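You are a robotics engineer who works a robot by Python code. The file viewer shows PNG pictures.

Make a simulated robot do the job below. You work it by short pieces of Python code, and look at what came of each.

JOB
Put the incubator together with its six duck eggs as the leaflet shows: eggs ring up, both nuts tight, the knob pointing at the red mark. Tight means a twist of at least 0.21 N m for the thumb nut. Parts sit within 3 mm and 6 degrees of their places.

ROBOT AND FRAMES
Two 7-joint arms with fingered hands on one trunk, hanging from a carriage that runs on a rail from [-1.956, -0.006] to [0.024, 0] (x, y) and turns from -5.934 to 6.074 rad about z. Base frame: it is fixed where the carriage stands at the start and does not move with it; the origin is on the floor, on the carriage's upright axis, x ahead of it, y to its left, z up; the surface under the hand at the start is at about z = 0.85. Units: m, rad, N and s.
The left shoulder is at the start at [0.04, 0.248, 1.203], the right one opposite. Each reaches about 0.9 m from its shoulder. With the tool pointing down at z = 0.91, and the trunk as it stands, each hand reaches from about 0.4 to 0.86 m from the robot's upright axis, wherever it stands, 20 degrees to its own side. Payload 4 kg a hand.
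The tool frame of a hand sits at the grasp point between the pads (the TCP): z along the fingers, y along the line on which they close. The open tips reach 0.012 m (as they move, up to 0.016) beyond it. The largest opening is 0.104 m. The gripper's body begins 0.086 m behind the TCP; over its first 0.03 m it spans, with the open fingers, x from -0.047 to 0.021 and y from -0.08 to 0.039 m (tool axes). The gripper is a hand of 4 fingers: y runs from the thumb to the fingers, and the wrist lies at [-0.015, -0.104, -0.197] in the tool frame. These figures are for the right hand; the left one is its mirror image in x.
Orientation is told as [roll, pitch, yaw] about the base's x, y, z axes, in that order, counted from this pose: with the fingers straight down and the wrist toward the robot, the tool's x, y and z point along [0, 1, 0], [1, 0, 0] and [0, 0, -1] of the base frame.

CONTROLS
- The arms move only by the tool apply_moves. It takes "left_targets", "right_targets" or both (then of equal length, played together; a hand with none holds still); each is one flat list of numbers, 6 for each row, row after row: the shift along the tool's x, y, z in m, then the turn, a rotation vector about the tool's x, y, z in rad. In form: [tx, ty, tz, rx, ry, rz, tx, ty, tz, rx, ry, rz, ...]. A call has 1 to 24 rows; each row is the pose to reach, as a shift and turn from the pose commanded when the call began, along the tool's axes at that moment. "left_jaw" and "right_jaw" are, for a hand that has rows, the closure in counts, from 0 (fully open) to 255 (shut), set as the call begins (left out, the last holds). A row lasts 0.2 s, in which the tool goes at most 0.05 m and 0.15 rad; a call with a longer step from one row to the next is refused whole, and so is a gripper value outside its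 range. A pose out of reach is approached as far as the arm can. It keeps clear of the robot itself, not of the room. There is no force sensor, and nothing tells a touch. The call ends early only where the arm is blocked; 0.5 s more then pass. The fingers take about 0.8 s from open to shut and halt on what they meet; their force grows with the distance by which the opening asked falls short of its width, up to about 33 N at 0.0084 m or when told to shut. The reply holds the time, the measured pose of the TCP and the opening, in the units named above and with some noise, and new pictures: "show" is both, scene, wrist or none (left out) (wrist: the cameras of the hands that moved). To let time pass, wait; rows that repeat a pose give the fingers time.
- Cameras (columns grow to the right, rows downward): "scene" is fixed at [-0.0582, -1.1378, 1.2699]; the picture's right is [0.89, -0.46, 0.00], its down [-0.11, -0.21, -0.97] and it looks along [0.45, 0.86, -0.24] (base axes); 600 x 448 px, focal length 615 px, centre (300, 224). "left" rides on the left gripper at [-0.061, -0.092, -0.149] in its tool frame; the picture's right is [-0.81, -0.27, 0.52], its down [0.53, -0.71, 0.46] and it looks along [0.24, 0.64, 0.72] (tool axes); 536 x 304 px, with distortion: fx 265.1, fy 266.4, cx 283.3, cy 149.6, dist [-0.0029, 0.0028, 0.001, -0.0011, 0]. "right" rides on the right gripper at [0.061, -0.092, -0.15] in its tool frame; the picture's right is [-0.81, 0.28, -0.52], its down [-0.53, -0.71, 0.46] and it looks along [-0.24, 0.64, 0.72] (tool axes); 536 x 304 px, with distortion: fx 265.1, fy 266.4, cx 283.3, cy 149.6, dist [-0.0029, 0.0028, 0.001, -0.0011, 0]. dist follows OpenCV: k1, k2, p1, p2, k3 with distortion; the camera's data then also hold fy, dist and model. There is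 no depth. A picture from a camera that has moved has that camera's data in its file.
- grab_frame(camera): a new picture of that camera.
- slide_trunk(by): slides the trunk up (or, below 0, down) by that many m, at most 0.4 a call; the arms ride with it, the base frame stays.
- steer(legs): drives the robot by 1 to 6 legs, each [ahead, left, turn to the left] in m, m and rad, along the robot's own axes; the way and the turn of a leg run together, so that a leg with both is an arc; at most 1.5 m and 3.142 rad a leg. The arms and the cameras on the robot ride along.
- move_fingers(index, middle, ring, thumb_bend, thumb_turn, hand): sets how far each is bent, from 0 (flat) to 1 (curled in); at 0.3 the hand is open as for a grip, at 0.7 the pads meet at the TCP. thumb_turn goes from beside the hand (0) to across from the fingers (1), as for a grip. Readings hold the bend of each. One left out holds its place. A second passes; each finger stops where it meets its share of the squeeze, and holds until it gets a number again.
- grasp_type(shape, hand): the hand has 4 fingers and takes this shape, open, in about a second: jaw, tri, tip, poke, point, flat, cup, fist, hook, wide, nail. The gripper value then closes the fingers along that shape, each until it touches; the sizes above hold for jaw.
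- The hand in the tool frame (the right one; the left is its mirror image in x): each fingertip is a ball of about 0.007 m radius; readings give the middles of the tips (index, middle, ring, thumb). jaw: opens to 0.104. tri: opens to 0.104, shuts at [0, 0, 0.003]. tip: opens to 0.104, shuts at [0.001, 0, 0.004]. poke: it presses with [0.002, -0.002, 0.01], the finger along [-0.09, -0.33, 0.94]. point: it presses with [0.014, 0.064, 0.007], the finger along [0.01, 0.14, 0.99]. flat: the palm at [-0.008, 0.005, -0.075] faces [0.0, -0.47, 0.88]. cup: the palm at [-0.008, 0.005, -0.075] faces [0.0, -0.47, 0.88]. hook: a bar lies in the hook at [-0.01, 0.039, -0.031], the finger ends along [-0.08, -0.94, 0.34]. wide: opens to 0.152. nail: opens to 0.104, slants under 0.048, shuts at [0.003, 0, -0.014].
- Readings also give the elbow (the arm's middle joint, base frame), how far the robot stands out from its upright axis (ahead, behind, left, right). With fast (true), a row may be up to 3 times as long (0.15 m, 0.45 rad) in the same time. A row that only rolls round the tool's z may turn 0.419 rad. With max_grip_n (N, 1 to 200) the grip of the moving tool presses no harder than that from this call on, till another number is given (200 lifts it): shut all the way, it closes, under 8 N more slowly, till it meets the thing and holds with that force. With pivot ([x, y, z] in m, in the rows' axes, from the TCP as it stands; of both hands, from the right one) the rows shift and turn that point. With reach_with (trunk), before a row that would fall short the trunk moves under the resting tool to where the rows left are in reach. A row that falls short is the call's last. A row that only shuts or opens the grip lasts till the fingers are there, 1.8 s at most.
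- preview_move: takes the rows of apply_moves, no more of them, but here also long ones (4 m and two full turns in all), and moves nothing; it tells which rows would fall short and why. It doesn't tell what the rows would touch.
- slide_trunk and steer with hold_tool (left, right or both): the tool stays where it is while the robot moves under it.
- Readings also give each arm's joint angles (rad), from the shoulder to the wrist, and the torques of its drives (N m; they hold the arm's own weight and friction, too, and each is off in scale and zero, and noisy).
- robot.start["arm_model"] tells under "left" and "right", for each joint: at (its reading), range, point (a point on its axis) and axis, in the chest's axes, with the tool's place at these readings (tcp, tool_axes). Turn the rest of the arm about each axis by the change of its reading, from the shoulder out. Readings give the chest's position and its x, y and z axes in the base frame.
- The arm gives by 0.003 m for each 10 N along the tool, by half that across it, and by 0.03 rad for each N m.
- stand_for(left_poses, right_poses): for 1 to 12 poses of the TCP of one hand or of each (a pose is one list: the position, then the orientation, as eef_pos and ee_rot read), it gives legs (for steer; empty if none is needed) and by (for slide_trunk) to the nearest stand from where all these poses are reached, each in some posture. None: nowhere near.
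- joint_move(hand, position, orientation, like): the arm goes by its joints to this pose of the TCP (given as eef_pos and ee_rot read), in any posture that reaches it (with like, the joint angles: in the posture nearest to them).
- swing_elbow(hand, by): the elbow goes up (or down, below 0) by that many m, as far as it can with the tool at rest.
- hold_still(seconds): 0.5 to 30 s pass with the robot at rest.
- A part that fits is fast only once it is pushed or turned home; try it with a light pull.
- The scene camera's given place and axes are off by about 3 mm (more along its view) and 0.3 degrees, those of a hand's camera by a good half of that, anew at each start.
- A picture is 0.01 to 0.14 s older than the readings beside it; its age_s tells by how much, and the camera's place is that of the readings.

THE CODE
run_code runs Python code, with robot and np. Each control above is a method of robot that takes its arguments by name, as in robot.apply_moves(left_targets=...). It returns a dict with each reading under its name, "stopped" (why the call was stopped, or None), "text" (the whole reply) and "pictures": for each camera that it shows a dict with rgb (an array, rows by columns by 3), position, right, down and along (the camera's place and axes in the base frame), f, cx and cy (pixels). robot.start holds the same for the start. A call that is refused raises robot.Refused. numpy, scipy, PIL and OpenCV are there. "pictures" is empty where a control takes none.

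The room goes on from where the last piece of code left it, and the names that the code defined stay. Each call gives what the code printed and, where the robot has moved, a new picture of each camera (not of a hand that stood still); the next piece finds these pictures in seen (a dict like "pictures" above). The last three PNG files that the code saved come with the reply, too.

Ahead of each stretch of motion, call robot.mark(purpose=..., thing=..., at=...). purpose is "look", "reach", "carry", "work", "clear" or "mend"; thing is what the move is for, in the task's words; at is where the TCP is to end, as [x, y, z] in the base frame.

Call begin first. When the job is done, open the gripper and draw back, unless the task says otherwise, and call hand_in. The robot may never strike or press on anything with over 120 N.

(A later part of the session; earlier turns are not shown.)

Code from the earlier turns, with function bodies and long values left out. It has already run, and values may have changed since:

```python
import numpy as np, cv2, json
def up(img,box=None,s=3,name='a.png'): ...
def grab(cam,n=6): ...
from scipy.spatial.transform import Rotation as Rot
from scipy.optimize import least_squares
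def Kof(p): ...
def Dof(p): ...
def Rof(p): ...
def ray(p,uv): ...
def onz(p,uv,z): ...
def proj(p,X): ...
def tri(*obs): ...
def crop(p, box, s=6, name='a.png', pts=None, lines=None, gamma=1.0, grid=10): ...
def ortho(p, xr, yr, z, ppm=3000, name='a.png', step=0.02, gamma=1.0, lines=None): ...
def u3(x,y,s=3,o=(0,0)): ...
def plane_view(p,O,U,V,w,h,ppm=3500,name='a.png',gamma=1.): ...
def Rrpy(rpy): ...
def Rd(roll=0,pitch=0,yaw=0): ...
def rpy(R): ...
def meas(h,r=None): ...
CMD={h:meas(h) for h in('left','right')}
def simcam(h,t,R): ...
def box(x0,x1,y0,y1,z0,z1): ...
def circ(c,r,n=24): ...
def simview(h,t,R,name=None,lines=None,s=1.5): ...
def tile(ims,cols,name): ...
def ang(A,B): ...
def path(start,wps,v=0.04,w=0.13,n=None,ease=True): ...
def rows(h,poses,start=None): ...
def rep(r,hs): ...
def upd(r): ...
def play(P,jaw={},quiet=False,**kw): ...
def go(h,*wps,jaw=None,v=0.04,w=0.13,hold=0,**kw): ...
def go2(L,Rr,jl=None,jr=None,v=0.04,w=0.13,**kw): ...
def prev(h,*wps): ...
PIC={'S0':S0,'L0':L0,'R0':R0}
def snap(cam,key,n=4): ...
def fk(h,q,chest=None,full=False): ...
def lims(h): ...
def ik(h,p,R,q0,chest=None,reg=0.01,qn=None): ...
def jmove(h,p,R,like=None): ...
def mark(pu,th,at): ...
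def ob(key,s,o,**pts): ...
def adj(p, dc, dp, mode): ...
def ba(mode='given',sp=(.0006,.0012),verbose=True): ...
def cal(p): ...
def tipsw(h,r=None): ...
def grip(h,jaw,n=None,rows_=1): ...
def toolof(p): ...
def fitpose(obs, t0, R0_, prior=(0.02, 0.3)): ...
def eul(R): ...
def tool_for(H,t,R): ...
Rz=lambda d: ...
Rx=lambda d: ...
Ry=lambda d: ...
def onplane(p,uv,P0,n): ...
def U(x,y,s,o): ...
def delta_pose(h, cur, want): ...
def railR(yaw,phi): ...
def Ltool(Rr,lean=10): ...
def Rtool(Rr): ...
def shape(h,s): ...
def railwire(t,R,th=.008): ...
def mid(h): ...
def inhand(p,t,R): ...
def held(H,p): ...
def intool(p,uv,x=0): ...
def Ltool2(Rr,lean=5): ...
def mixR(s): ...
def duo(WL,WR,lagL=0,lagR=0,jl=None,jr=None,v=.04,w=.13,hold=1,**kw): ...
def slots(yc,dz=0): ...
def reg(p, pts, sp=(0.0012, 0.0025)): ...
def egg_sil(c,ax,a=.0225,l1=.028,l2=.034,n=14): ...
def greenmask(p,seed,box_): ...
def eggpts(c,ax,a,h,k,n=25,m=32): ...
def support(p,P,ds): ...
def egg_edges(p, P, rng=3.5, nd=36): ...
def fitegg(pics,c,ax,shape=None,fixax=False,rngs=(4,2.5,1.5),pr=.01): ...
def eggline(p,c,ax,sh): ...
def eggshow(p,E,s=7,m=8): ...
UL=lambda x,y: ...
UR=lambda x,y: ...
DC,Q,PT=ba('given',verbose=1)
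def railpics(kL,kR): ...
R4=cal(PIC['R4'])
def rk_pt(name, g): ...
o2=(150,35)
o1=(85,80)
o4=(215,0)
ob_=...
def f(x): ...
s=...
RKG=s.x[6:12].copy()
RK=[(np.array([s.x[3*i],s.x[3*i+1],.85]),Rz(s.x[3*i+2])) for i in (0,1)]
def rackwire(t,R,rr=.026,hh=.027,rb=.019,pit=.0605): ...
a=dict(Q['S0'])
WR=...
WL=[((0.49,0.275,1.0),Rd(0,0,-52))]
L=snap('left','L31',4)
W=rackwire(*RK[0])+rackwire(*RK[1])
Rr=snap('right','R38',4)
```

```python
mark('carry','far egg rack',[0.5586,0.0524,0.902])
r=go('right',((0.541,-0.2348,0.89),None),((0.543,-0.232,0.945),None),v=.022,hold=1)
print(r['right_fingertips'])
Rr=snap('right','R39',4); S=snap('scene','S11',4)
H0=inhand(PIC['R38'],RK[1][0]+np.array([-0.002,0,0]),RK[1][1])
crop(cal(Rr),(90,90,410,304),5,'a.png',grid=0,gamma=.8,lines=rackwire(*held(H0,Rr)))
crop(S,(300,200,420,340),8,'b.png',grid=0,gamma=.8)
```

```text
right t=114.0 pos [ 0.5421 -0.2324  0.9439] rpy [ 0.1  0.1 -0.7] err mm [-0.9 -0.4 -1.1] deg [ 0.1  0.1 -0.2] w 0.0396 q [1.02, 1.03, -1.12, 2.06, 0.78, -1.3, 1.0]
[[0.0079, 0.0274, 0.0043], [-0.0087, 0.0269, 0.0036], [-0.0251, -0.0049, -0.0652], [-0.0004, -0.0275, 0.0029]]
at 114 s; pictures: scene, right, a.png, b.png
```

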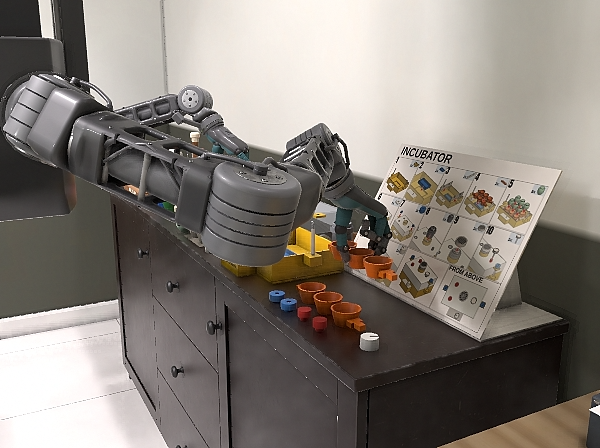

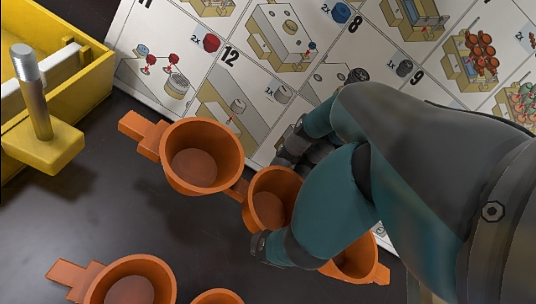

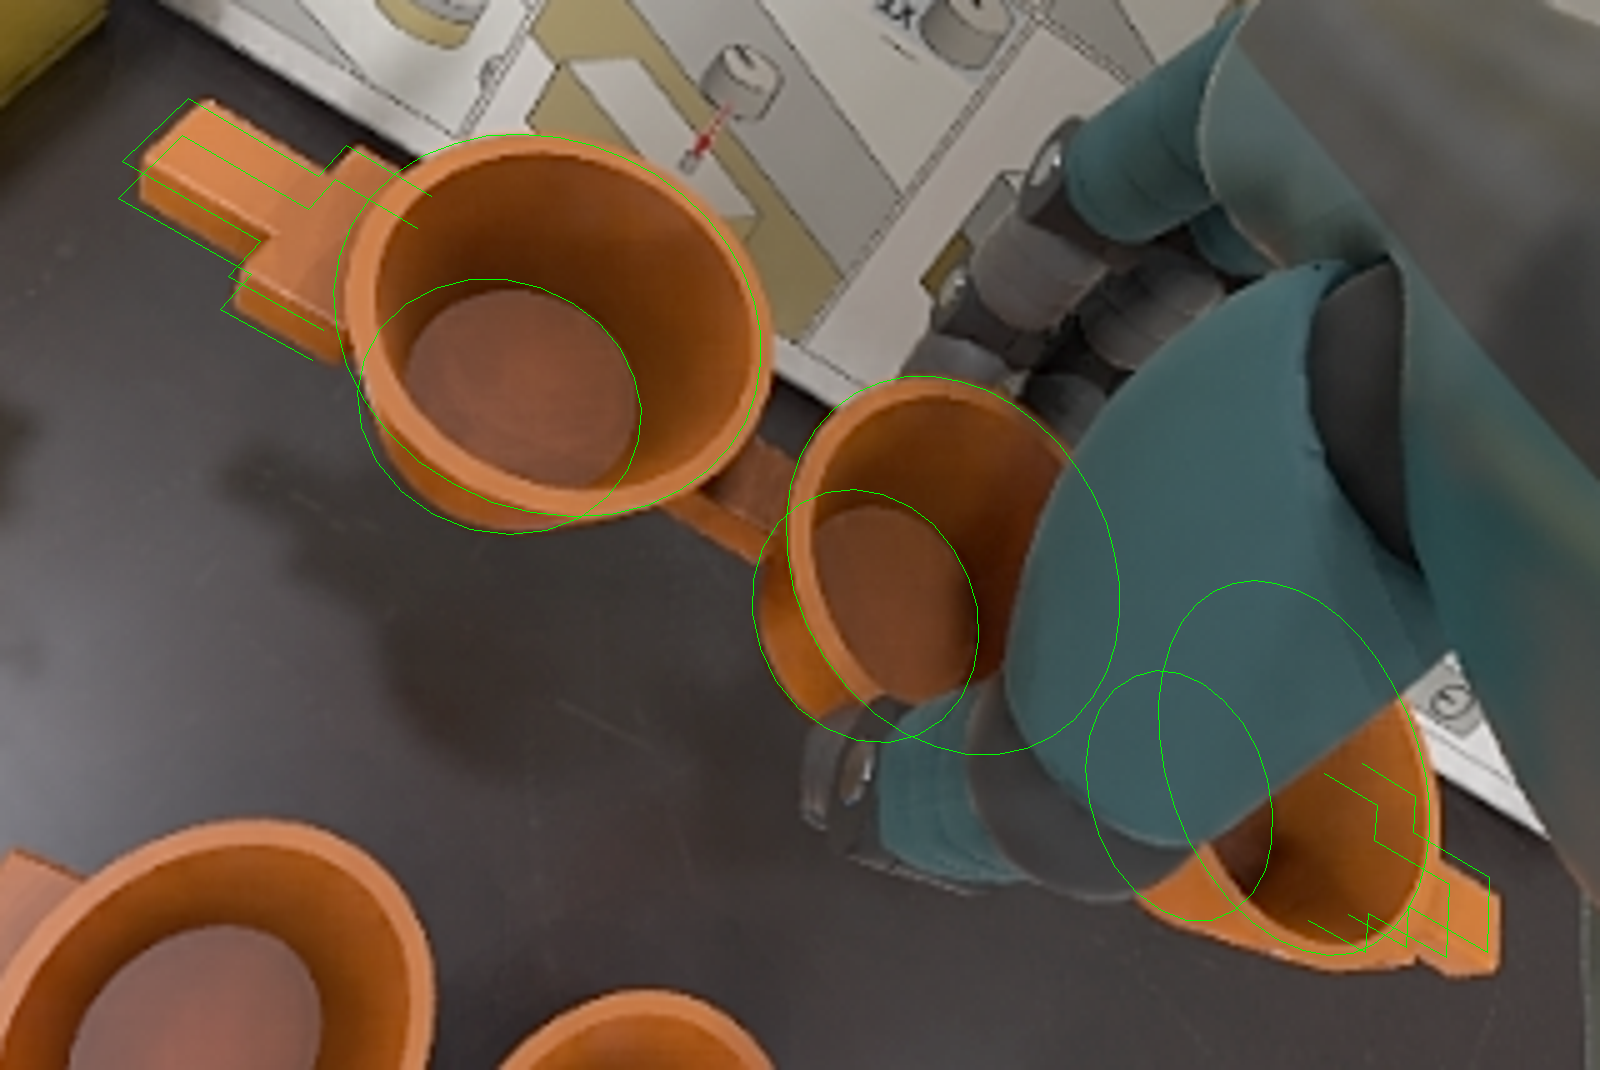

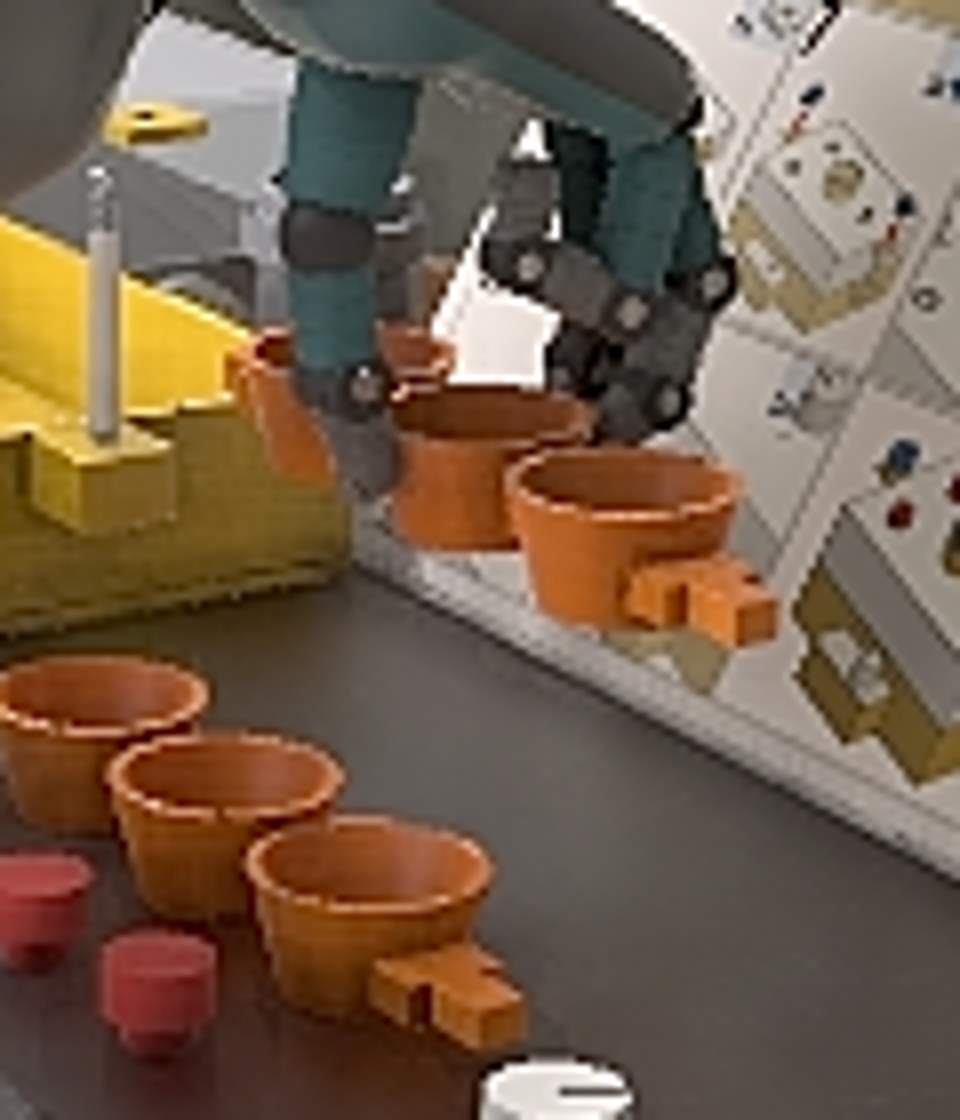

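```python
Rr=PIC['R39']; P=cal(Rr); o=(90,90)
def rp(n): return rk_pt(n,RKG)
t,R=fitpose([(P,rp(('a',1,1,'t')),u3(208,98,5,o)),(P,rp(('a',1,-1,'t')),u3(142,160,5,o)),(P,rp(('a',1,-1,'b')),u3(138,197,5,o)),(P,rp(('s',1,1,'t')),u3(358,146,5,o)),(P,rp(('s',1,-1,'t')),u3(240,273,5,o)),(P,rp(('j',1,-1,'t')),u3(275,236,5,o)),(P,rp(('a',-1,1,'t')),u3(1500,897,5,o)),(P,rp(('a',-1,-1,'t')),u3(1497,968,5,o))],*held(H0,Rr),prior=(.002,.02))
print(t,eul(R)); H1=inhand(Rr,t,R); print(H1[0])
tt,RT=tool_for(H1,(0.5586,0.0524,0.903),Rz(0.2)); print(tt,np.degrees(rpy(RT)))
RT=Rd(0,0,np.degrees(rpy(RT))[2])
r=go('right',((0.549,-0.215,1.005),RT),((0.556,-0.15,1.015),RT),((tt[0],0.03,1.012),RT),((tt[0],tt[1],0.98),RT),((tt[0],tt[1],0.9255),RT),v=.035,hold=2)
Rr=snap('right','R40',4); L=snap('left','L32',4)
RAILS=railwire(np.array([0.5223,-0.048,0.878]),np.eye(3))+railwire(np.array([0.5223,0.1528,0.878]),np.eye(3))
crop(cal(Rr),(60,70,420,304),4.5,'a.png',grid=0,gamma=.8,lines=rackwire(*held(H1,Rr))+RAILS)
crop(cal(L),(270,0,430,160),8,'b.png',grid=0,gamma=.8,lines=rackwire(*held(H1,Rr))+RAILS)
```

```text
res px [-0.1  0.2 -0.2 -0.2 -0.  -0.2  0.5  0.   0.3 -0.2 -0.3  0.4 -0.  -0.5  0.   0.4]
[ 0.5426 -0.2338  0.9212] [-1.1  0.1 -1.9]
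[-0.0008  0.0001  0.0236]
[0.5585 0.0528 0.9266] [1.0708 0.0053 1.56  ]
right t=117.5 pos [0.5577 0.0528 0.923 ] rpy [0.  0.1 1.6] err mm [-0.8  0.  -2.5] deg [-0.   0.1  0. ] w 0.0393 q [1.17, 0.24, -1.35, 1.63, 0.57, -1.51, 1.27]
at 117 s; pictures: scene, right, a.png, b.png
```

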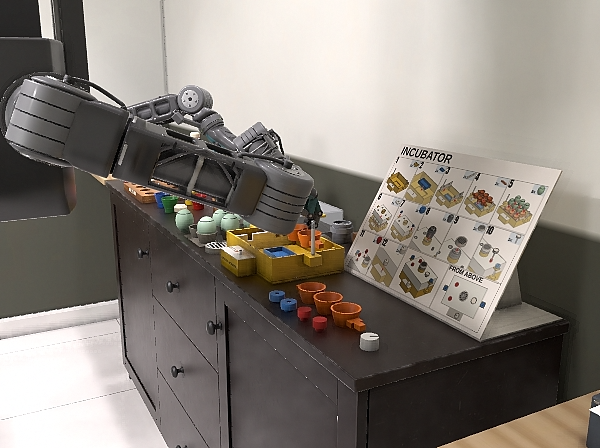

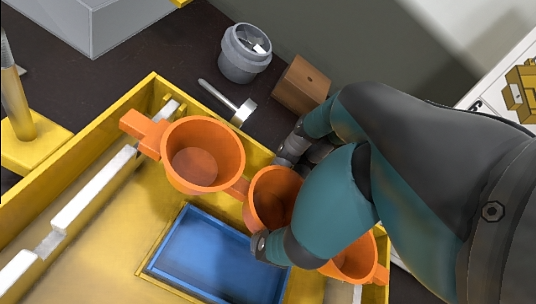

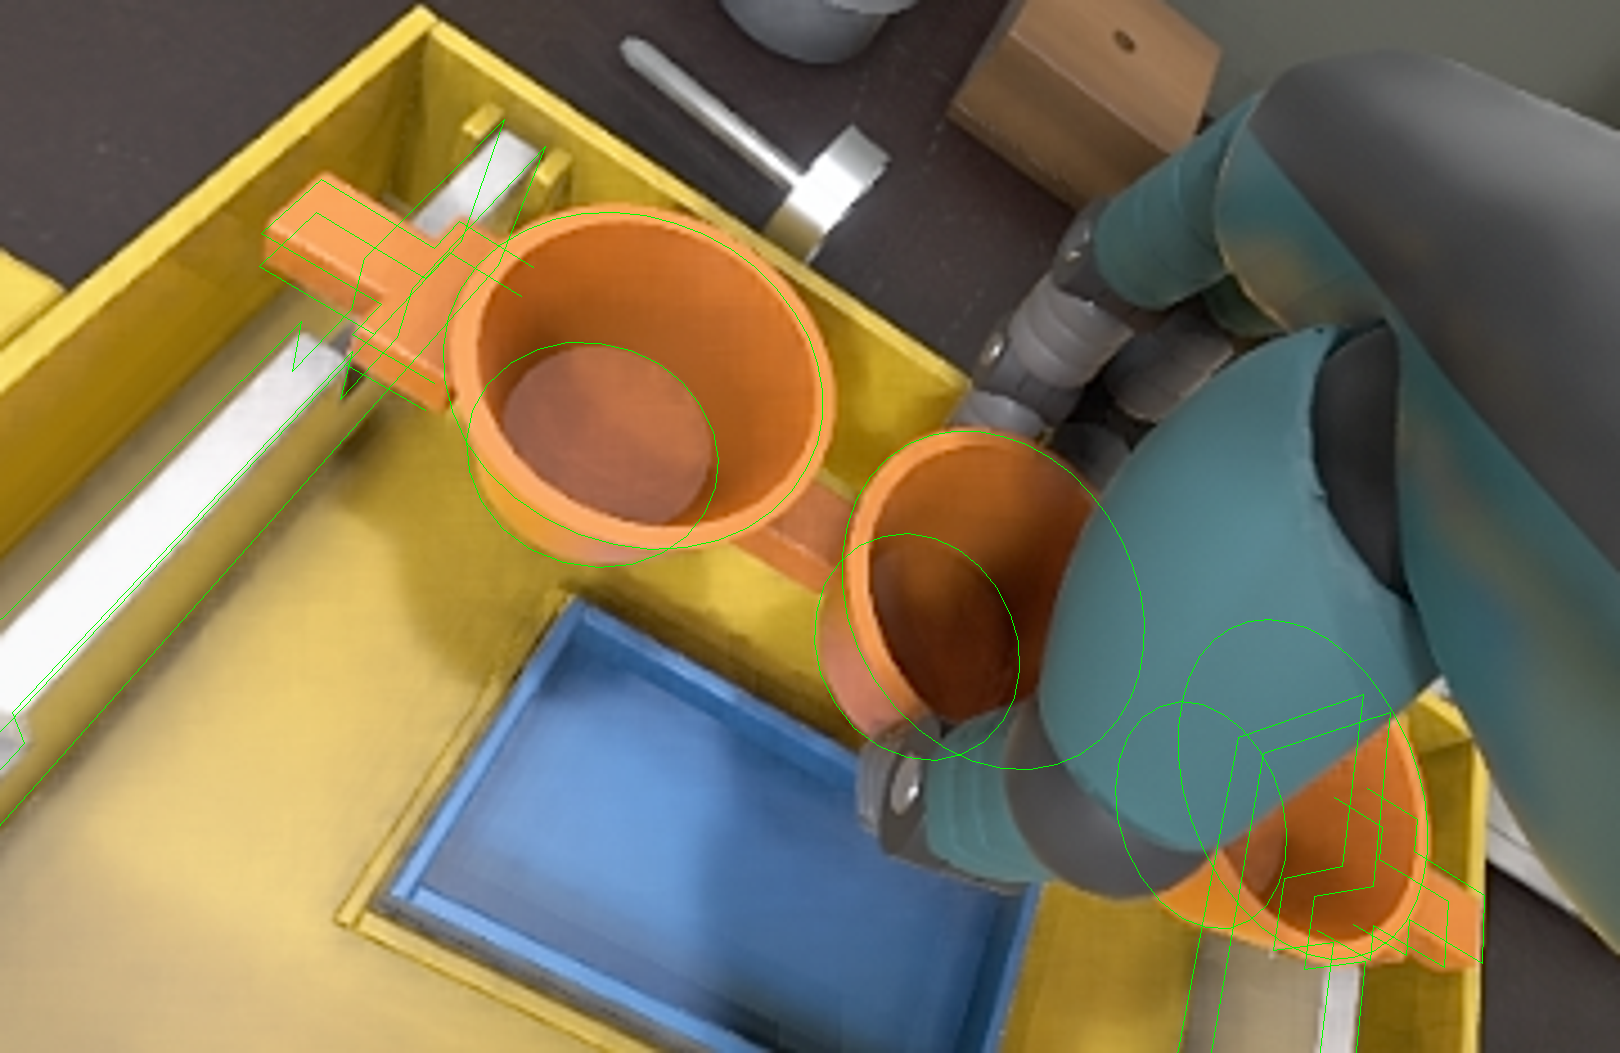

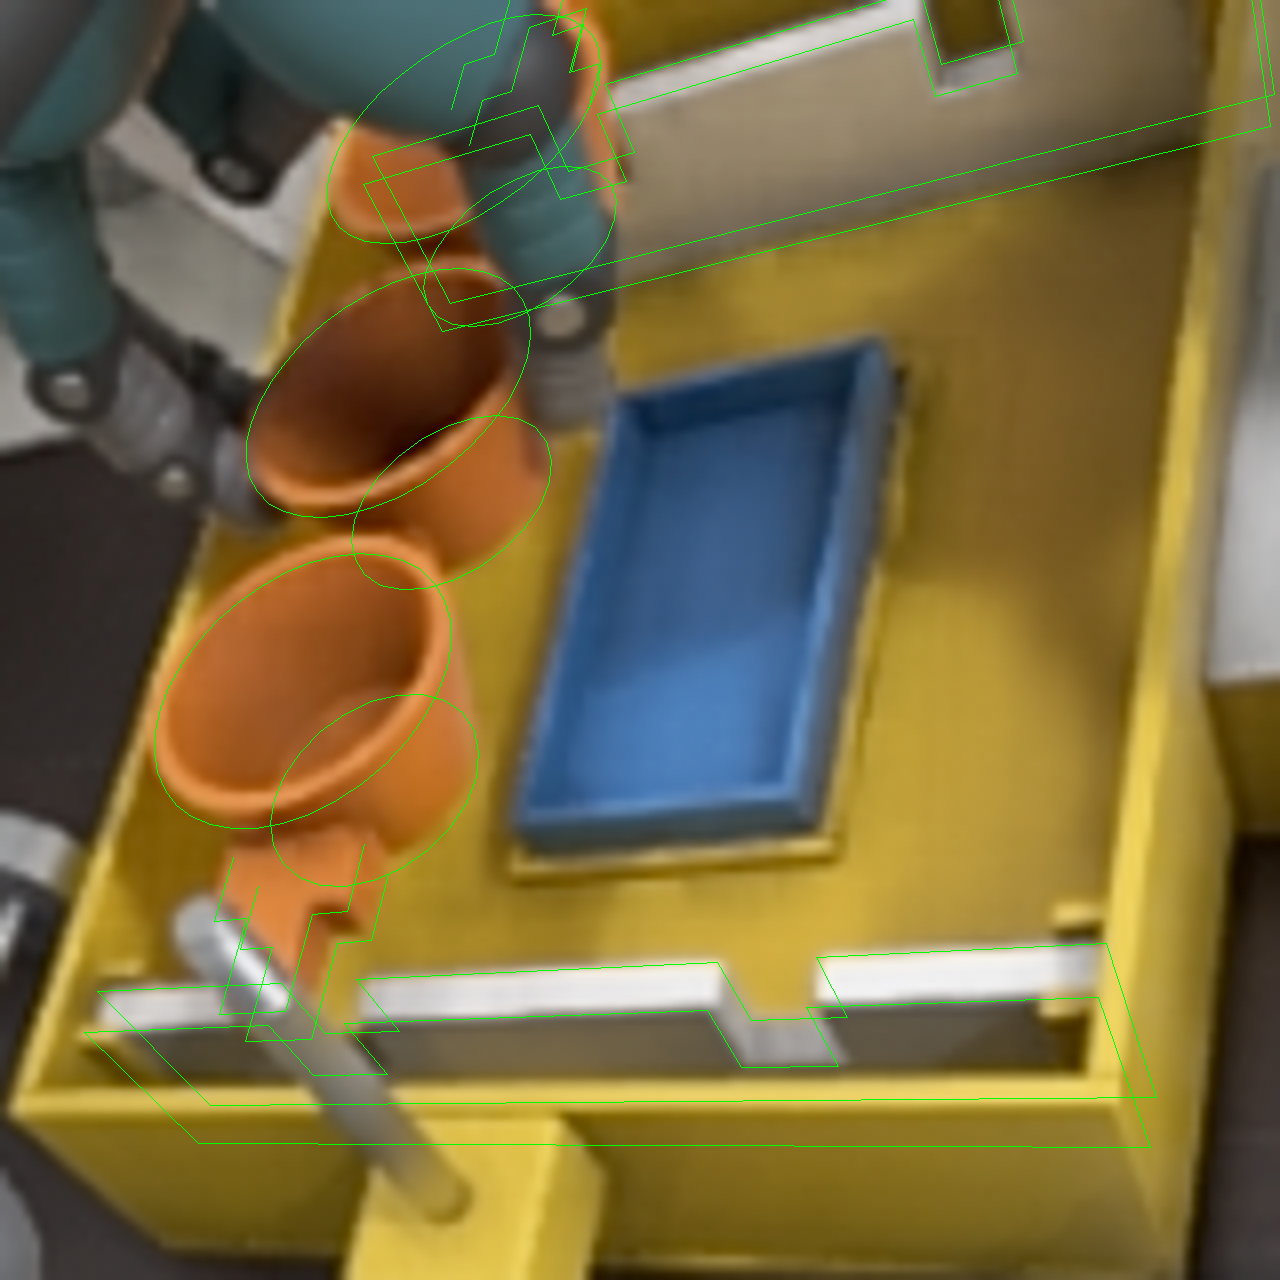

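```python
from scipy.ndimage import map_coordinates, gaussian_filter1d
def samp(lines,step=.002):
    P=[];T=[]
    for L in lines:
        L=np.array(L,float); d=np.diff(L,axis=0); l=np.linalg.norm(d,axis=1); S=np.r_[0,np.cumsum(l)]
        n=max(2,int(S[-1]/step))
        for s_ in (np.arange(n)+.5)/n*S[-1]:
            i=min(np.searchsorted(S,s_,'right')-1,len(l)-1); P.append(L[i]+d[i]*(s_-S[i])/l[i]); T.append(d[i]/l[i])
    return np.array(P),np.array(T)
def edges(p,P,T,rng=2.,thr=6.):
    uv=proj(p,P); t=proj(p,P+T*1e-4)-uv; t/=np.linalg.norm(t,axis=1)[:,None]+1e-12; n=np.c_[-t[:,1],t[:,0]]
    s=np.arange(-rng-1.5,rng+1.51,.25); img=p['rgb'].astype(float); H,W=img.shape[:2]
    G=uv[:,None,None,:]+s[None,:,None,None]*n[:,None,None,:]+np.array([-1,0,1.])[None,None,:,None]*t[:,None,None,:]
    V=np.stack([map_coordinates(img[...,c],[G[...,1],G[...,0]],order=3,mode='nearest').mean(2) for c in range(3)],-1)
    g=np.linalg.norm(gaussian_filter1d(V,1.2,axis=1,order=1),axis=-1)*4
    w=g*np.exp(-.5*(s/(rng*1.0))**2); pk=(g>=np.roll(g,1,1))&(g>=np.roll(g,-1,1))&(np.abs(s)<=rng); w=w*pk
    i=np.clip(w.argmax(1),1,len(s)-2); k=np.arange(len(P)); a,b,c=g[k,i-1],g[k,i],g[k,i+1]
    off=s[i]+.25*np.clip(.5*(a-c)/(a-2*b+c-1e-9),-.5,.5)
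    ok=(w.max(1)>0)&(b>thr)&(uv[:,0]>3)&(uv[:,0]<W-3)&(uv[:,1]>3)&(uv[:,1]<H-3)
    return uv+off[:,None]*n,n,ok
def efit(model,x0,prior,rngs=(3,2,1.3),verbose=True,sig=.4):
    # model(x) -> list of (picture, P, T); x has a gaussian prior round x0
    x0=np.array(x0,float); prior=np.array(prior,float); x=x0.copy()
    for rng in rngs:
        E=[edges(p,P,T,rng) for p,P,T in model(x)]
        def f(x):
            o=[(((proj(p,P)-e[0])*e[1]).sum(1))[e[2]]/sig*.5 for (p,P,T),e in zip(model(x),E)]
            r=np.concatenate(o); r=np.sign(r)*np.sqrt(np.log1p((r/.5)**2))*.5
            return np.r_[r,(x-x0)/prior]
        s=least_squares(f,x,x_scale=prior); x=s.x
    res=[np.abs((((proj(p,P)-e[0])*e[1]).sum(1))[e[2]]) for (p,P,T),e in zip(model(x),E)]
    if verbose:
        print('n',[(len(r),len(e[2]),round(float(np.median(r)),2) if len(r) else None) for r,e in zip(res,E)])
        print('sd',np.sqrt(np.diag(np.linalg.inv(s.jac.T@s.jac))).round(4))
    return x
def camadj(p,x): return adj(p,np.zeros(6),x,'given')
def regedge(p,lines,sp=(.0012,.0025),rngs=(3,2,1.3),mask=None):
    P,T=samp(lines); dc=DC[p['cam']]
    if mask is not None: k=mask(proj(cal(p),P)); P,T=P[k],T[k]
    x=efit(lambda x:[(adj(p,dc,x,'given'),P,T)],np.zeros(6),[sp[0]]*3+[sp[1]]*3,rngs); print('reg',(x*1000).round(1)); return adj(p,dc,x,'given')
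def posefit(items,t0,R0_,prior=(.004,.04),rngs=(3,2,1.3)):
    # items: (picture, model lines, mask or None)
    S=[]
    for p,lines,mask in items:
        P,T=samp(lines)
        if mask is not None: k=mask(proj(p,t0+P@R0_.T)); P,T=P[k],T[k]
        S.append((p,P,T))
    def M(x):
        R=Rot.from_rotvec(x[3:]).as_matrix()@R0_; return [(p,t0+x[:3]+P@R.T,T@R.T) for p,P,T in S]
    pr=np.r_[np.ones(3)*prior[0],np.ones(3)*prior[1]]
    x=efit(M,np.zeros(6),pr,rngs); return t0+x[:3],Rot.from_rotvec(x[3:]).as_matrix()@R0_
def polymask(*polys,inv=True):
    def m(uv):
        ins=np.zeros(len(uv),bool)
        for q in polys: ins|=np.array([cv2.pointPolygonTest(np.array(q,np.float32),(float(u),float(v)),False)>=0 for u,v in uv])
        return ~ins if inv else ins
    return m
# rim radii and height from the racks on the table
def M(x):
    o=[]
    for p in (Q['R1'],Q['R2']):
        L=[]
        for i in(0,1):
            for k in(-1,0,1):
                c=RK[i][0]+RK[i][1]@np.array([0,k*x[3],x[2]])+np.r_[x[4:6],0]; L+=[circ(c,x[0],36),circ(c,x[1],36)]
        P=np.concatenate([np.array(l)[:-1] for l in L]); T=np.concatenate([np.roll(np.array(l)[:-1],-1,0)-np.roll(np.array(l)[:-1],1,0) for l in L]); T/=np.linalg.norm(T,axis=1)[:,None]
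        o.append((p,P,T))
    return o
x=efit(M,[.0263,.0235,.027,.0605,0,0],[.001]*6,(1.5,1.2,1)); print(x.round(5)); RIM=x[:4].copy()
```

```text
n [(432, 432, 0.1), (429, 432, 0.1)]
sd [0.0001 0.0001 0.0001 0.0001 0.0001 0.0001]
[0.0262 0.0231 0.0275 0.06   0.0002 0.0001]
at 117 s; pictures: none, as the robot has not moved
```

```python
def railtop(y,x0=.5223,z=.898):
    L=[]
    for a,b in((-.078,-.0433),(-.0293,.0293),(.0433,.078)):
        for s_ in(1,-1): L.append([(x0+a,y+s_*.004,z),(x0+b,y+s_*.004,z)])
    for a in(-.0433,-.0293,.0293,.0433):
        for k in range(3): L.append([(x0+a,y-.003,z),(x0+a,y+.003,z)])
    return L
def rackrims(): return [circ((0,k*RIM[3],RIM[2]),r_,36) for k in(-1,0,1) for r_ in RIM[:2]]
def rackends(sy):
    La,wa,Ls,ws,zt,zb=RKG
    return [[(-ws,sy*(Ls-.006),zt),(-ws,sy*Ls,zt),(-wa,sy*Ls,zt),(-wa,sy*La,zt),(wa,sy*La,zt),(wa,sy*Ls,zt),(ws,sy*Ls,zt),(ws,sy*(Ls-.004),zt)]]
HANDR=[(245,232),(290,222),(292,205),(305,172),(335,145),(300,135),(345,80),(536,120),(536,304),(440,304),(378,220),(320,272),(285,272),(248,262)]
Rr=PIC['R40']; L=PIC['L32']
o=(60,70); c=lambda pts,s,o:[tuple(u3(x,y,s,o)) for x,y in pts]
mR=polymask(HANDR,c([(255,230),(325,165),(440,235),(470,205),(640,190),(850,400),(760,600),(440,430),(340,350)],4.5,o),c([(1130,890),(1450,680),(1490,900),(1490,975),(1300,975)],4.5,o))
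PR=regedge(Rr,railtop(.1528)+railtop(-.048),mask=mR)
o=(270,0)
mL=polymask(c([(0,0),(640,0),(640,440),(480,800),(340,990),(440,1150),(380,1150),(170,930),(140,700)],8,o))
PL=regedge(L,railtop(.1528)+railtop(-.048),mask=mL)
mL2=polymask(c([(0,0),(640,0),(640,440),(530,440),(490,290),(440,240),(230,420),(230,540),(0,540)],8,o),c([(165,900),(215,885),(310,1000),(250,1040)],8,o))
t0,R0_=held(H1,Rr)
t,R=posefit([(PR,rackrims()+rackends(1)+rackends(-1),polymask(HANDR)),(PL,rackrims()[2:]+rackends(1),mL2)],t0,R0_)
print(t0,eul(R0_)); print(t,eul(R))
for sy in(1,-1): print('axle',t+R@np.array([0,sy*.1,RKG[5]]),'shoulder',t+R@np.array([0,sy*.095,RKG[5]]))
WW=[[t+R@np.array(q) for q in l] for l in rackrims()+rackends(1)+rackends(-1)]+railtop(.1528)+railtop(-.048)
crop(PR,(100,80,400,304),5.5,'a.png',grid=0,gamma=.8,lines=WW)
crop(PL,(270,0,430,160),8,'b.png',grid=0,gamma=.8,lines=WW)
```

```text
n [(125, 241, 0.26)]
sd [0.0005 0.0004 0.0003 0.0019 0.0021 0.002 ]
reg [ 0.8 -1.  -1.5  0.8 -0.8  1.2]
n [(180, 246, 0.14)]
sd [0.0007 0.0005 0.0008 0.0016 0.0021 0.0017]
reg [-1.   0.7 -1.1  1.  -1.3 -0.1]
n [(372, 376, 0.17), (269, 279, 0.16)]
sd [0.0001 0.0001 0.0001 0.0012 0.0034 0.001 ]
[0.5584 0.0518 0.9001] [-1.  -0.   0.3]
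[0.5583 0.0522 0.9029] [-0.3 -0.5 -0. ]
axle [0.5583 0.1522 0.9092] shoulder [0.5583 0.1472 0.9093]
axle [ 0.5582 -0.0478  0.9103] shoulder [ 0.5582 -0.0428  0.9102]
at 117 s; pictures: a.png, b.png
```

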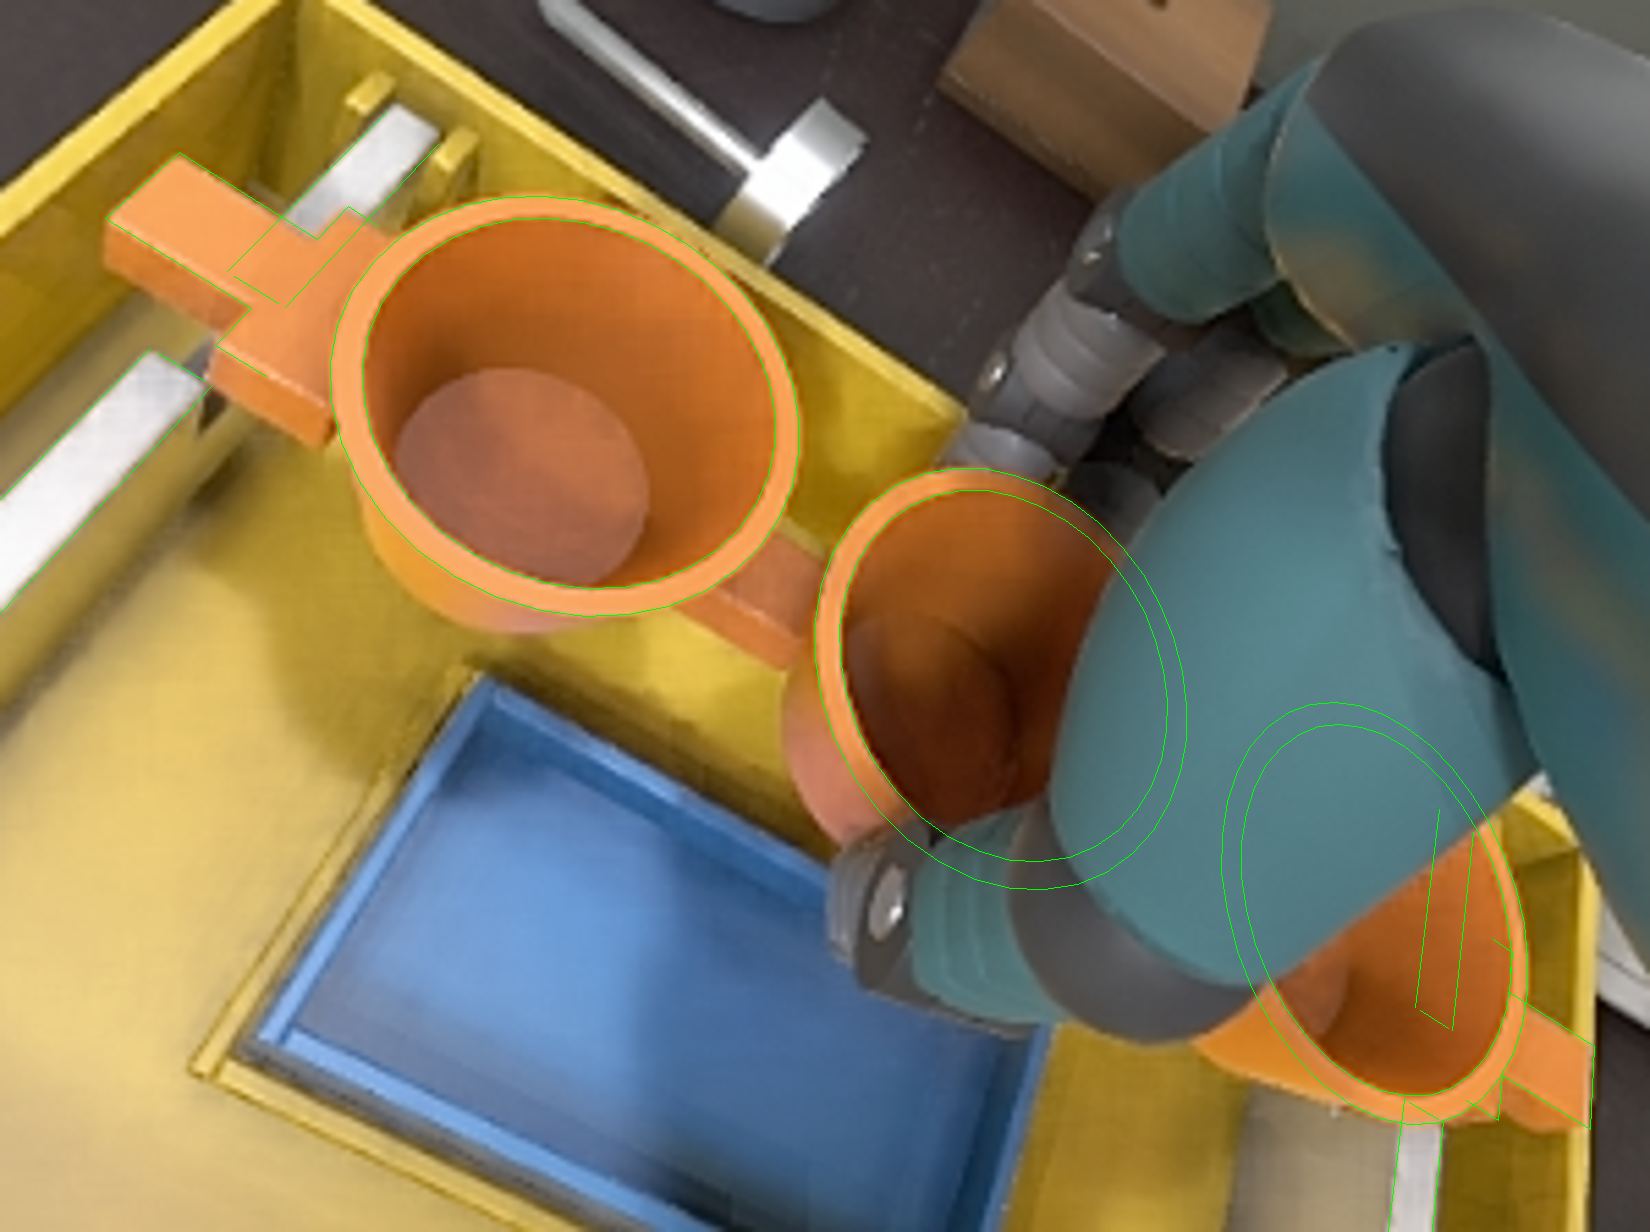

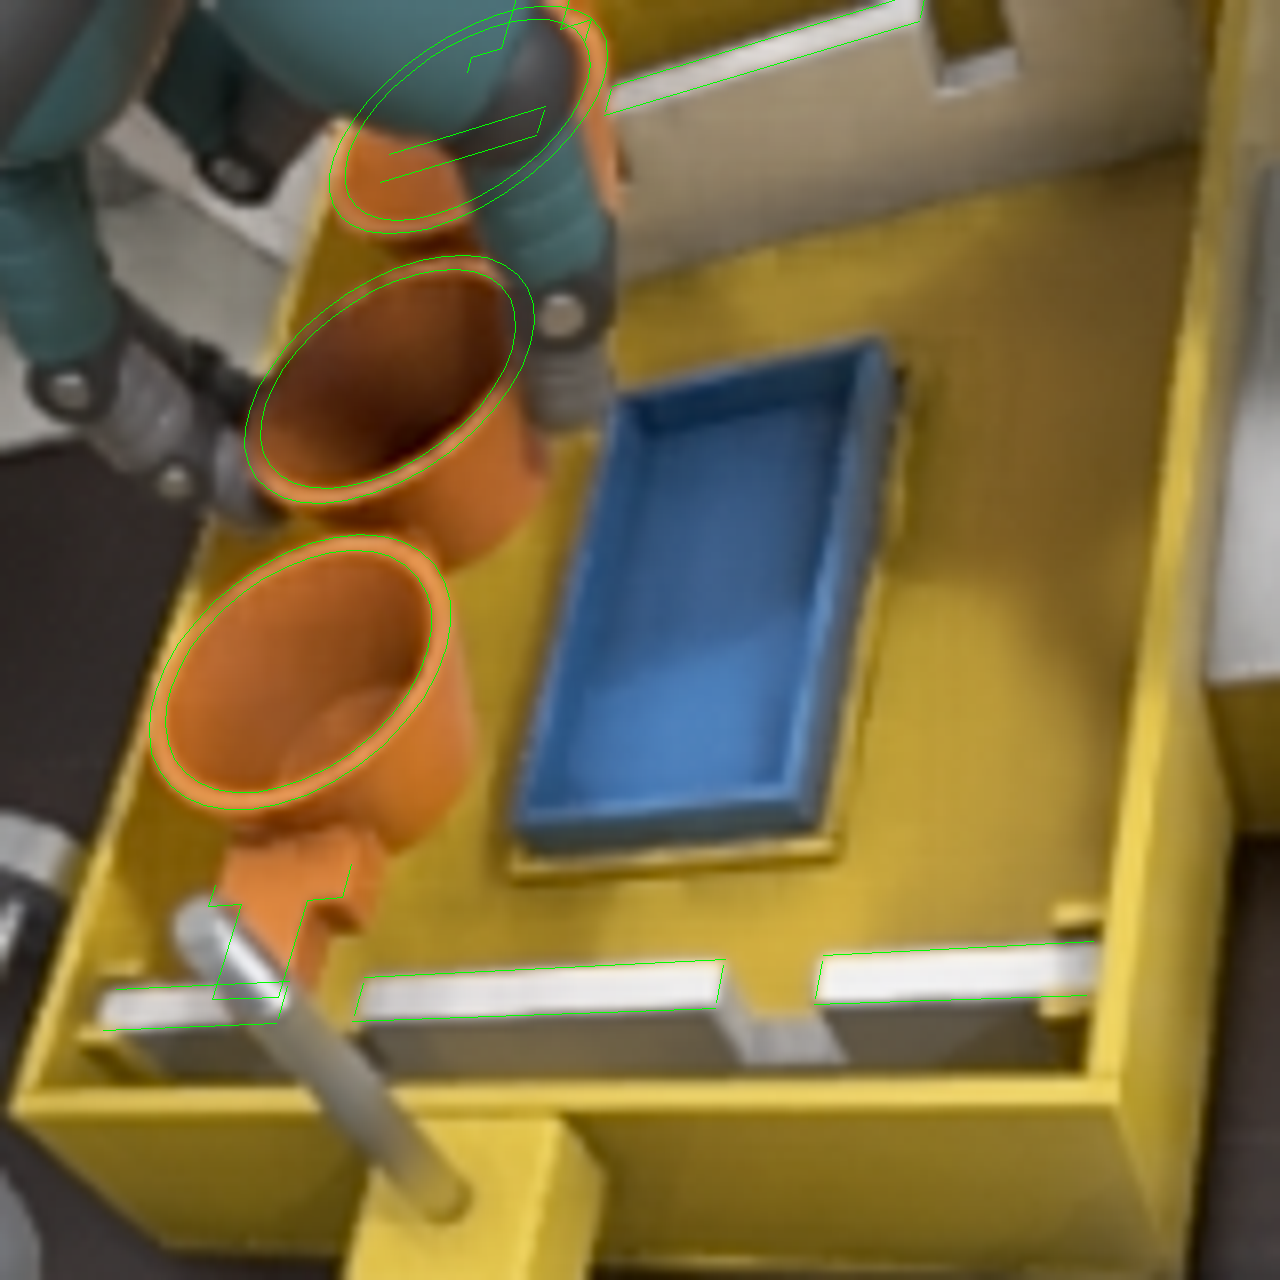

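```python
H1=inhand(PR,t,R)
p0,RT=CMD['right']
r=go('right',(p0+np.array([0.0003,0,-0.017]),None),v=.006,hold=2)
print(r['right_joint torques'])
Rr=snap('right','R41',4); L=snap('left','L33',4)
PR2=regedge(Rr,railtop(.1528)[2:4]+railtop(.1528)[4:6]+railtop(-.048)[2:4],mask=mR)
PL2=dict(PL); PL2['rgb']=L['rgb']
t0,R0_=held(H1,PR2)
t,R=posefit([(PR2,rackrims()+rackends(1)+rackends(-1),polymask(HANDR)),(PL2,rackrims()[4:],None)],t0,R0_)
print(t0,eul(R0_)); print(t,eul(R))
WW=[[t+R@np.array(q) for q in l] for l in rackrims()+rackends(1)+rackends(-1)]+railtop(.1528)+railtop(-.048)
crop(PR2,(100,80,400,304),5.5,'a.png',grid=0,gamma=.8,lines=WW)
crop(PL2,(270,0,430,160),8,'b.png',grid=0,gamma=.8)
```

```text
right t=119.2 pos [0.5591 0.0523 0.9081] rpy [0.  0.1 1.7] err mm [ 0.3 -0.5 -0.4] deg [-0.   0.1  0.2] w 0.0393 q [1.15, 0.24, -1.36, 1.62, 0.55, -1.49, 1.27]
[19.21, -0.6, 9.89, 2.97, -0.79, 0.35, -0.04]
n [(97, 140, 0.27)]
sd [0.0006 0.0009 0.0008 0.0021 0.0022 0.0021]
reg [ 1.1 -0.2 -0.7  0.2  0.3  0.1]
n [(372, 378, 0.09), (153, 154, 0.11)]
sd [0.0001 0.0001 0.0001 0.0013 0.0034 0.001 ]
[0.5591 0.0518 0.8874] [-0.4 -0.5 -0.1]
[0.5588 0.0521 0.8883] [ 0.8  0.  -0.2]
at 119 s; pictures: scene, right, a.png, b.png
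```

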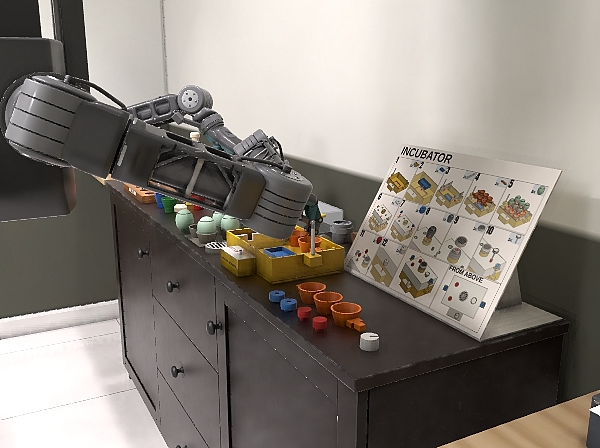

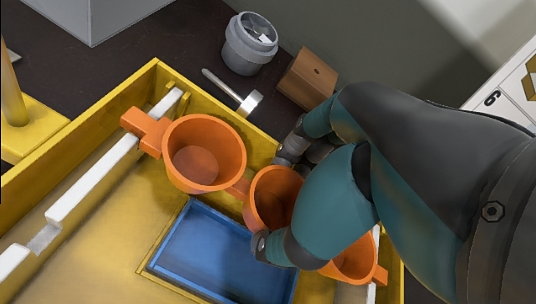

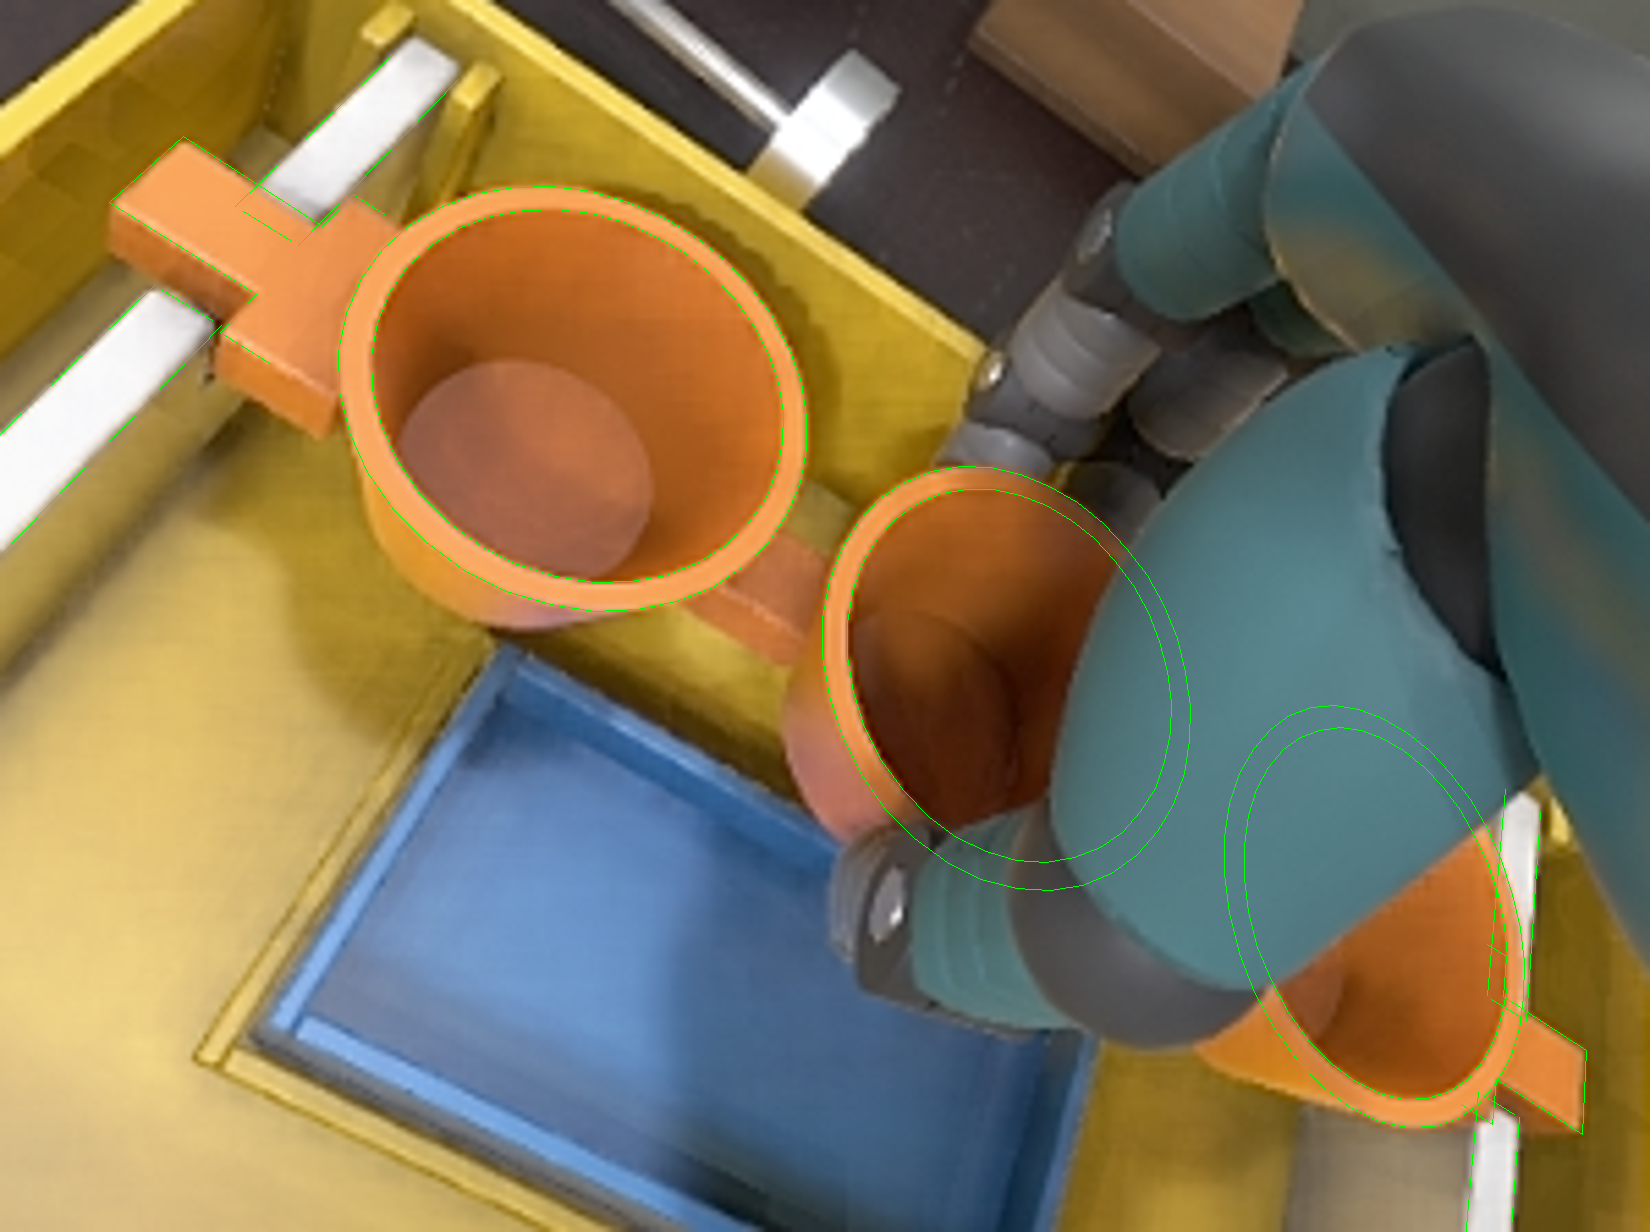

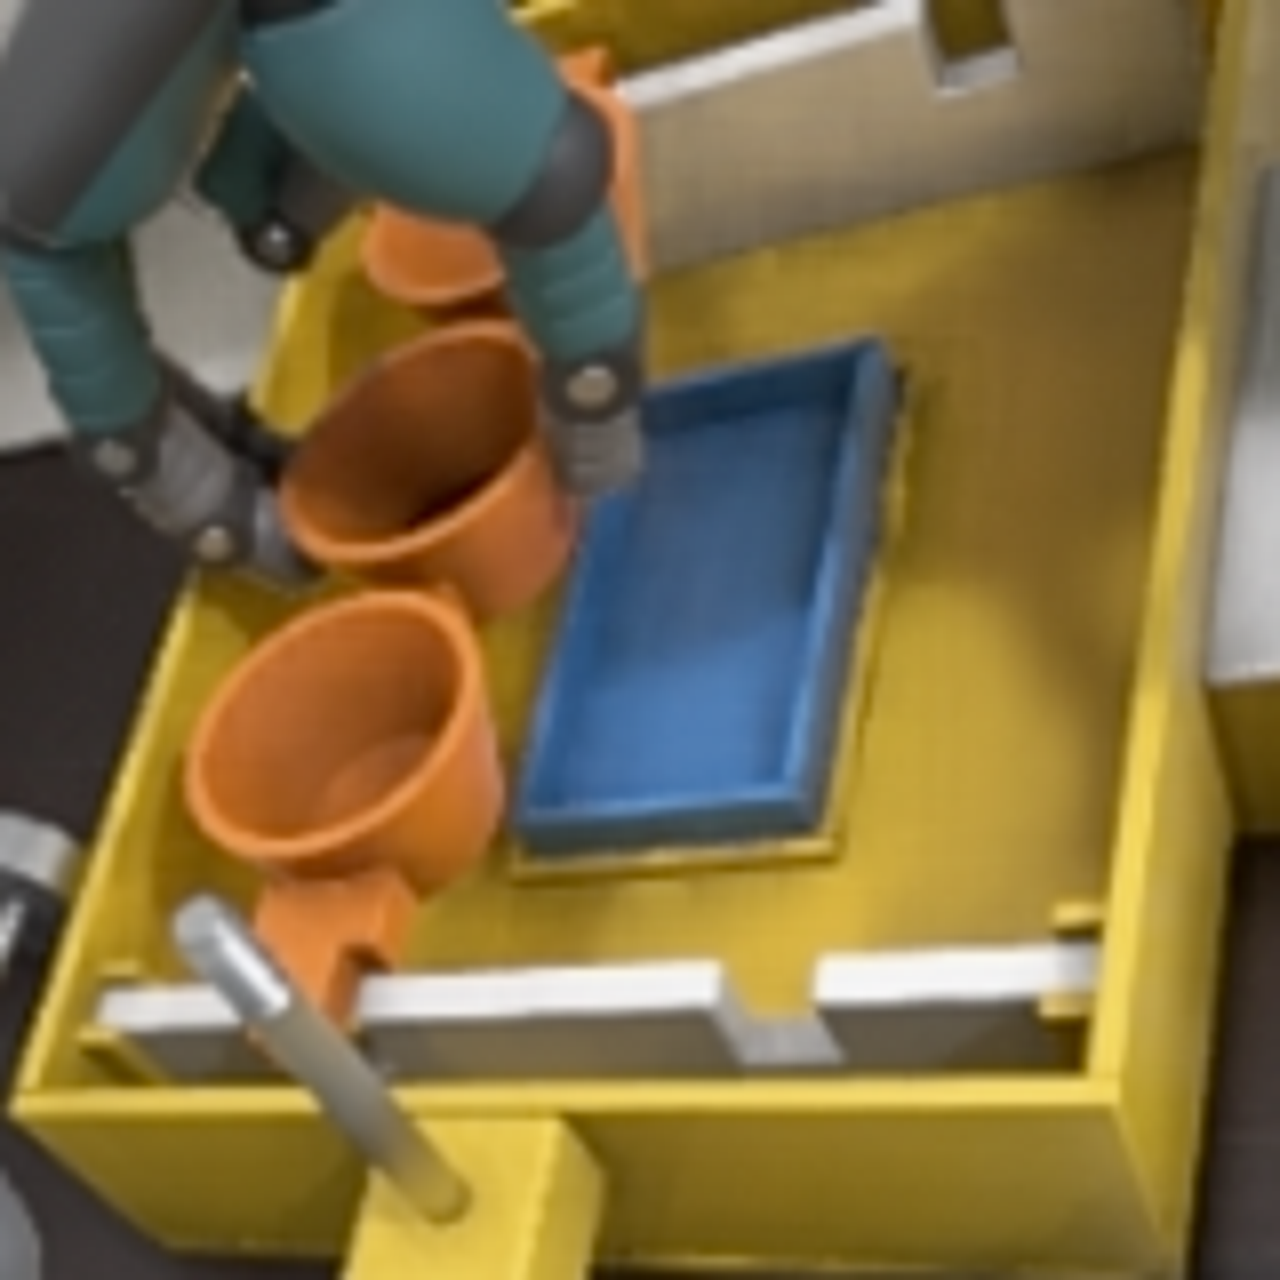

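```python
def notchw(y,xn,z=.898,zf=.882):
    return [[(xn-.02,y+s_*.004,z),(xn-.007,y+s_*.004,z),(xn-.007,y+s_*.004,zf),(xn+.007,y+s_*.004,zf),(xn+.007,y+s_*.004,z),(xn+.02,y+s_*.004,z)] for s_ in(1,-1)]
WW=rackwire(t,R)[6:]+notchw(.1528,.5586)+notchw(-.048,.5586)
tile([crop(PR2,(112,90,177,165),12,None,grid=0,gamma=.9),crop(PR2,(112,90,177,165),12,None,grid=0,gamma=.9,lines=WW)],2,'a.png')
tile([crop(PR2,(355,250,400,304),16,None,grid=0,gamma=.9),crop(PR2,(355,250,400,304),16,None,grid=0,gamma=.9,lines=WW)],2,'b.png')
tile([crop(PL2,(290,100,335,145),18,None,grid=0,gamma=.9),crop(PL2,(290,100,335,145),18,None,grid=0,gamma=.9,lines=WW)],2,'c.png')
```

```text
at 119 s; pictures: a.png, b.png, c.png
```

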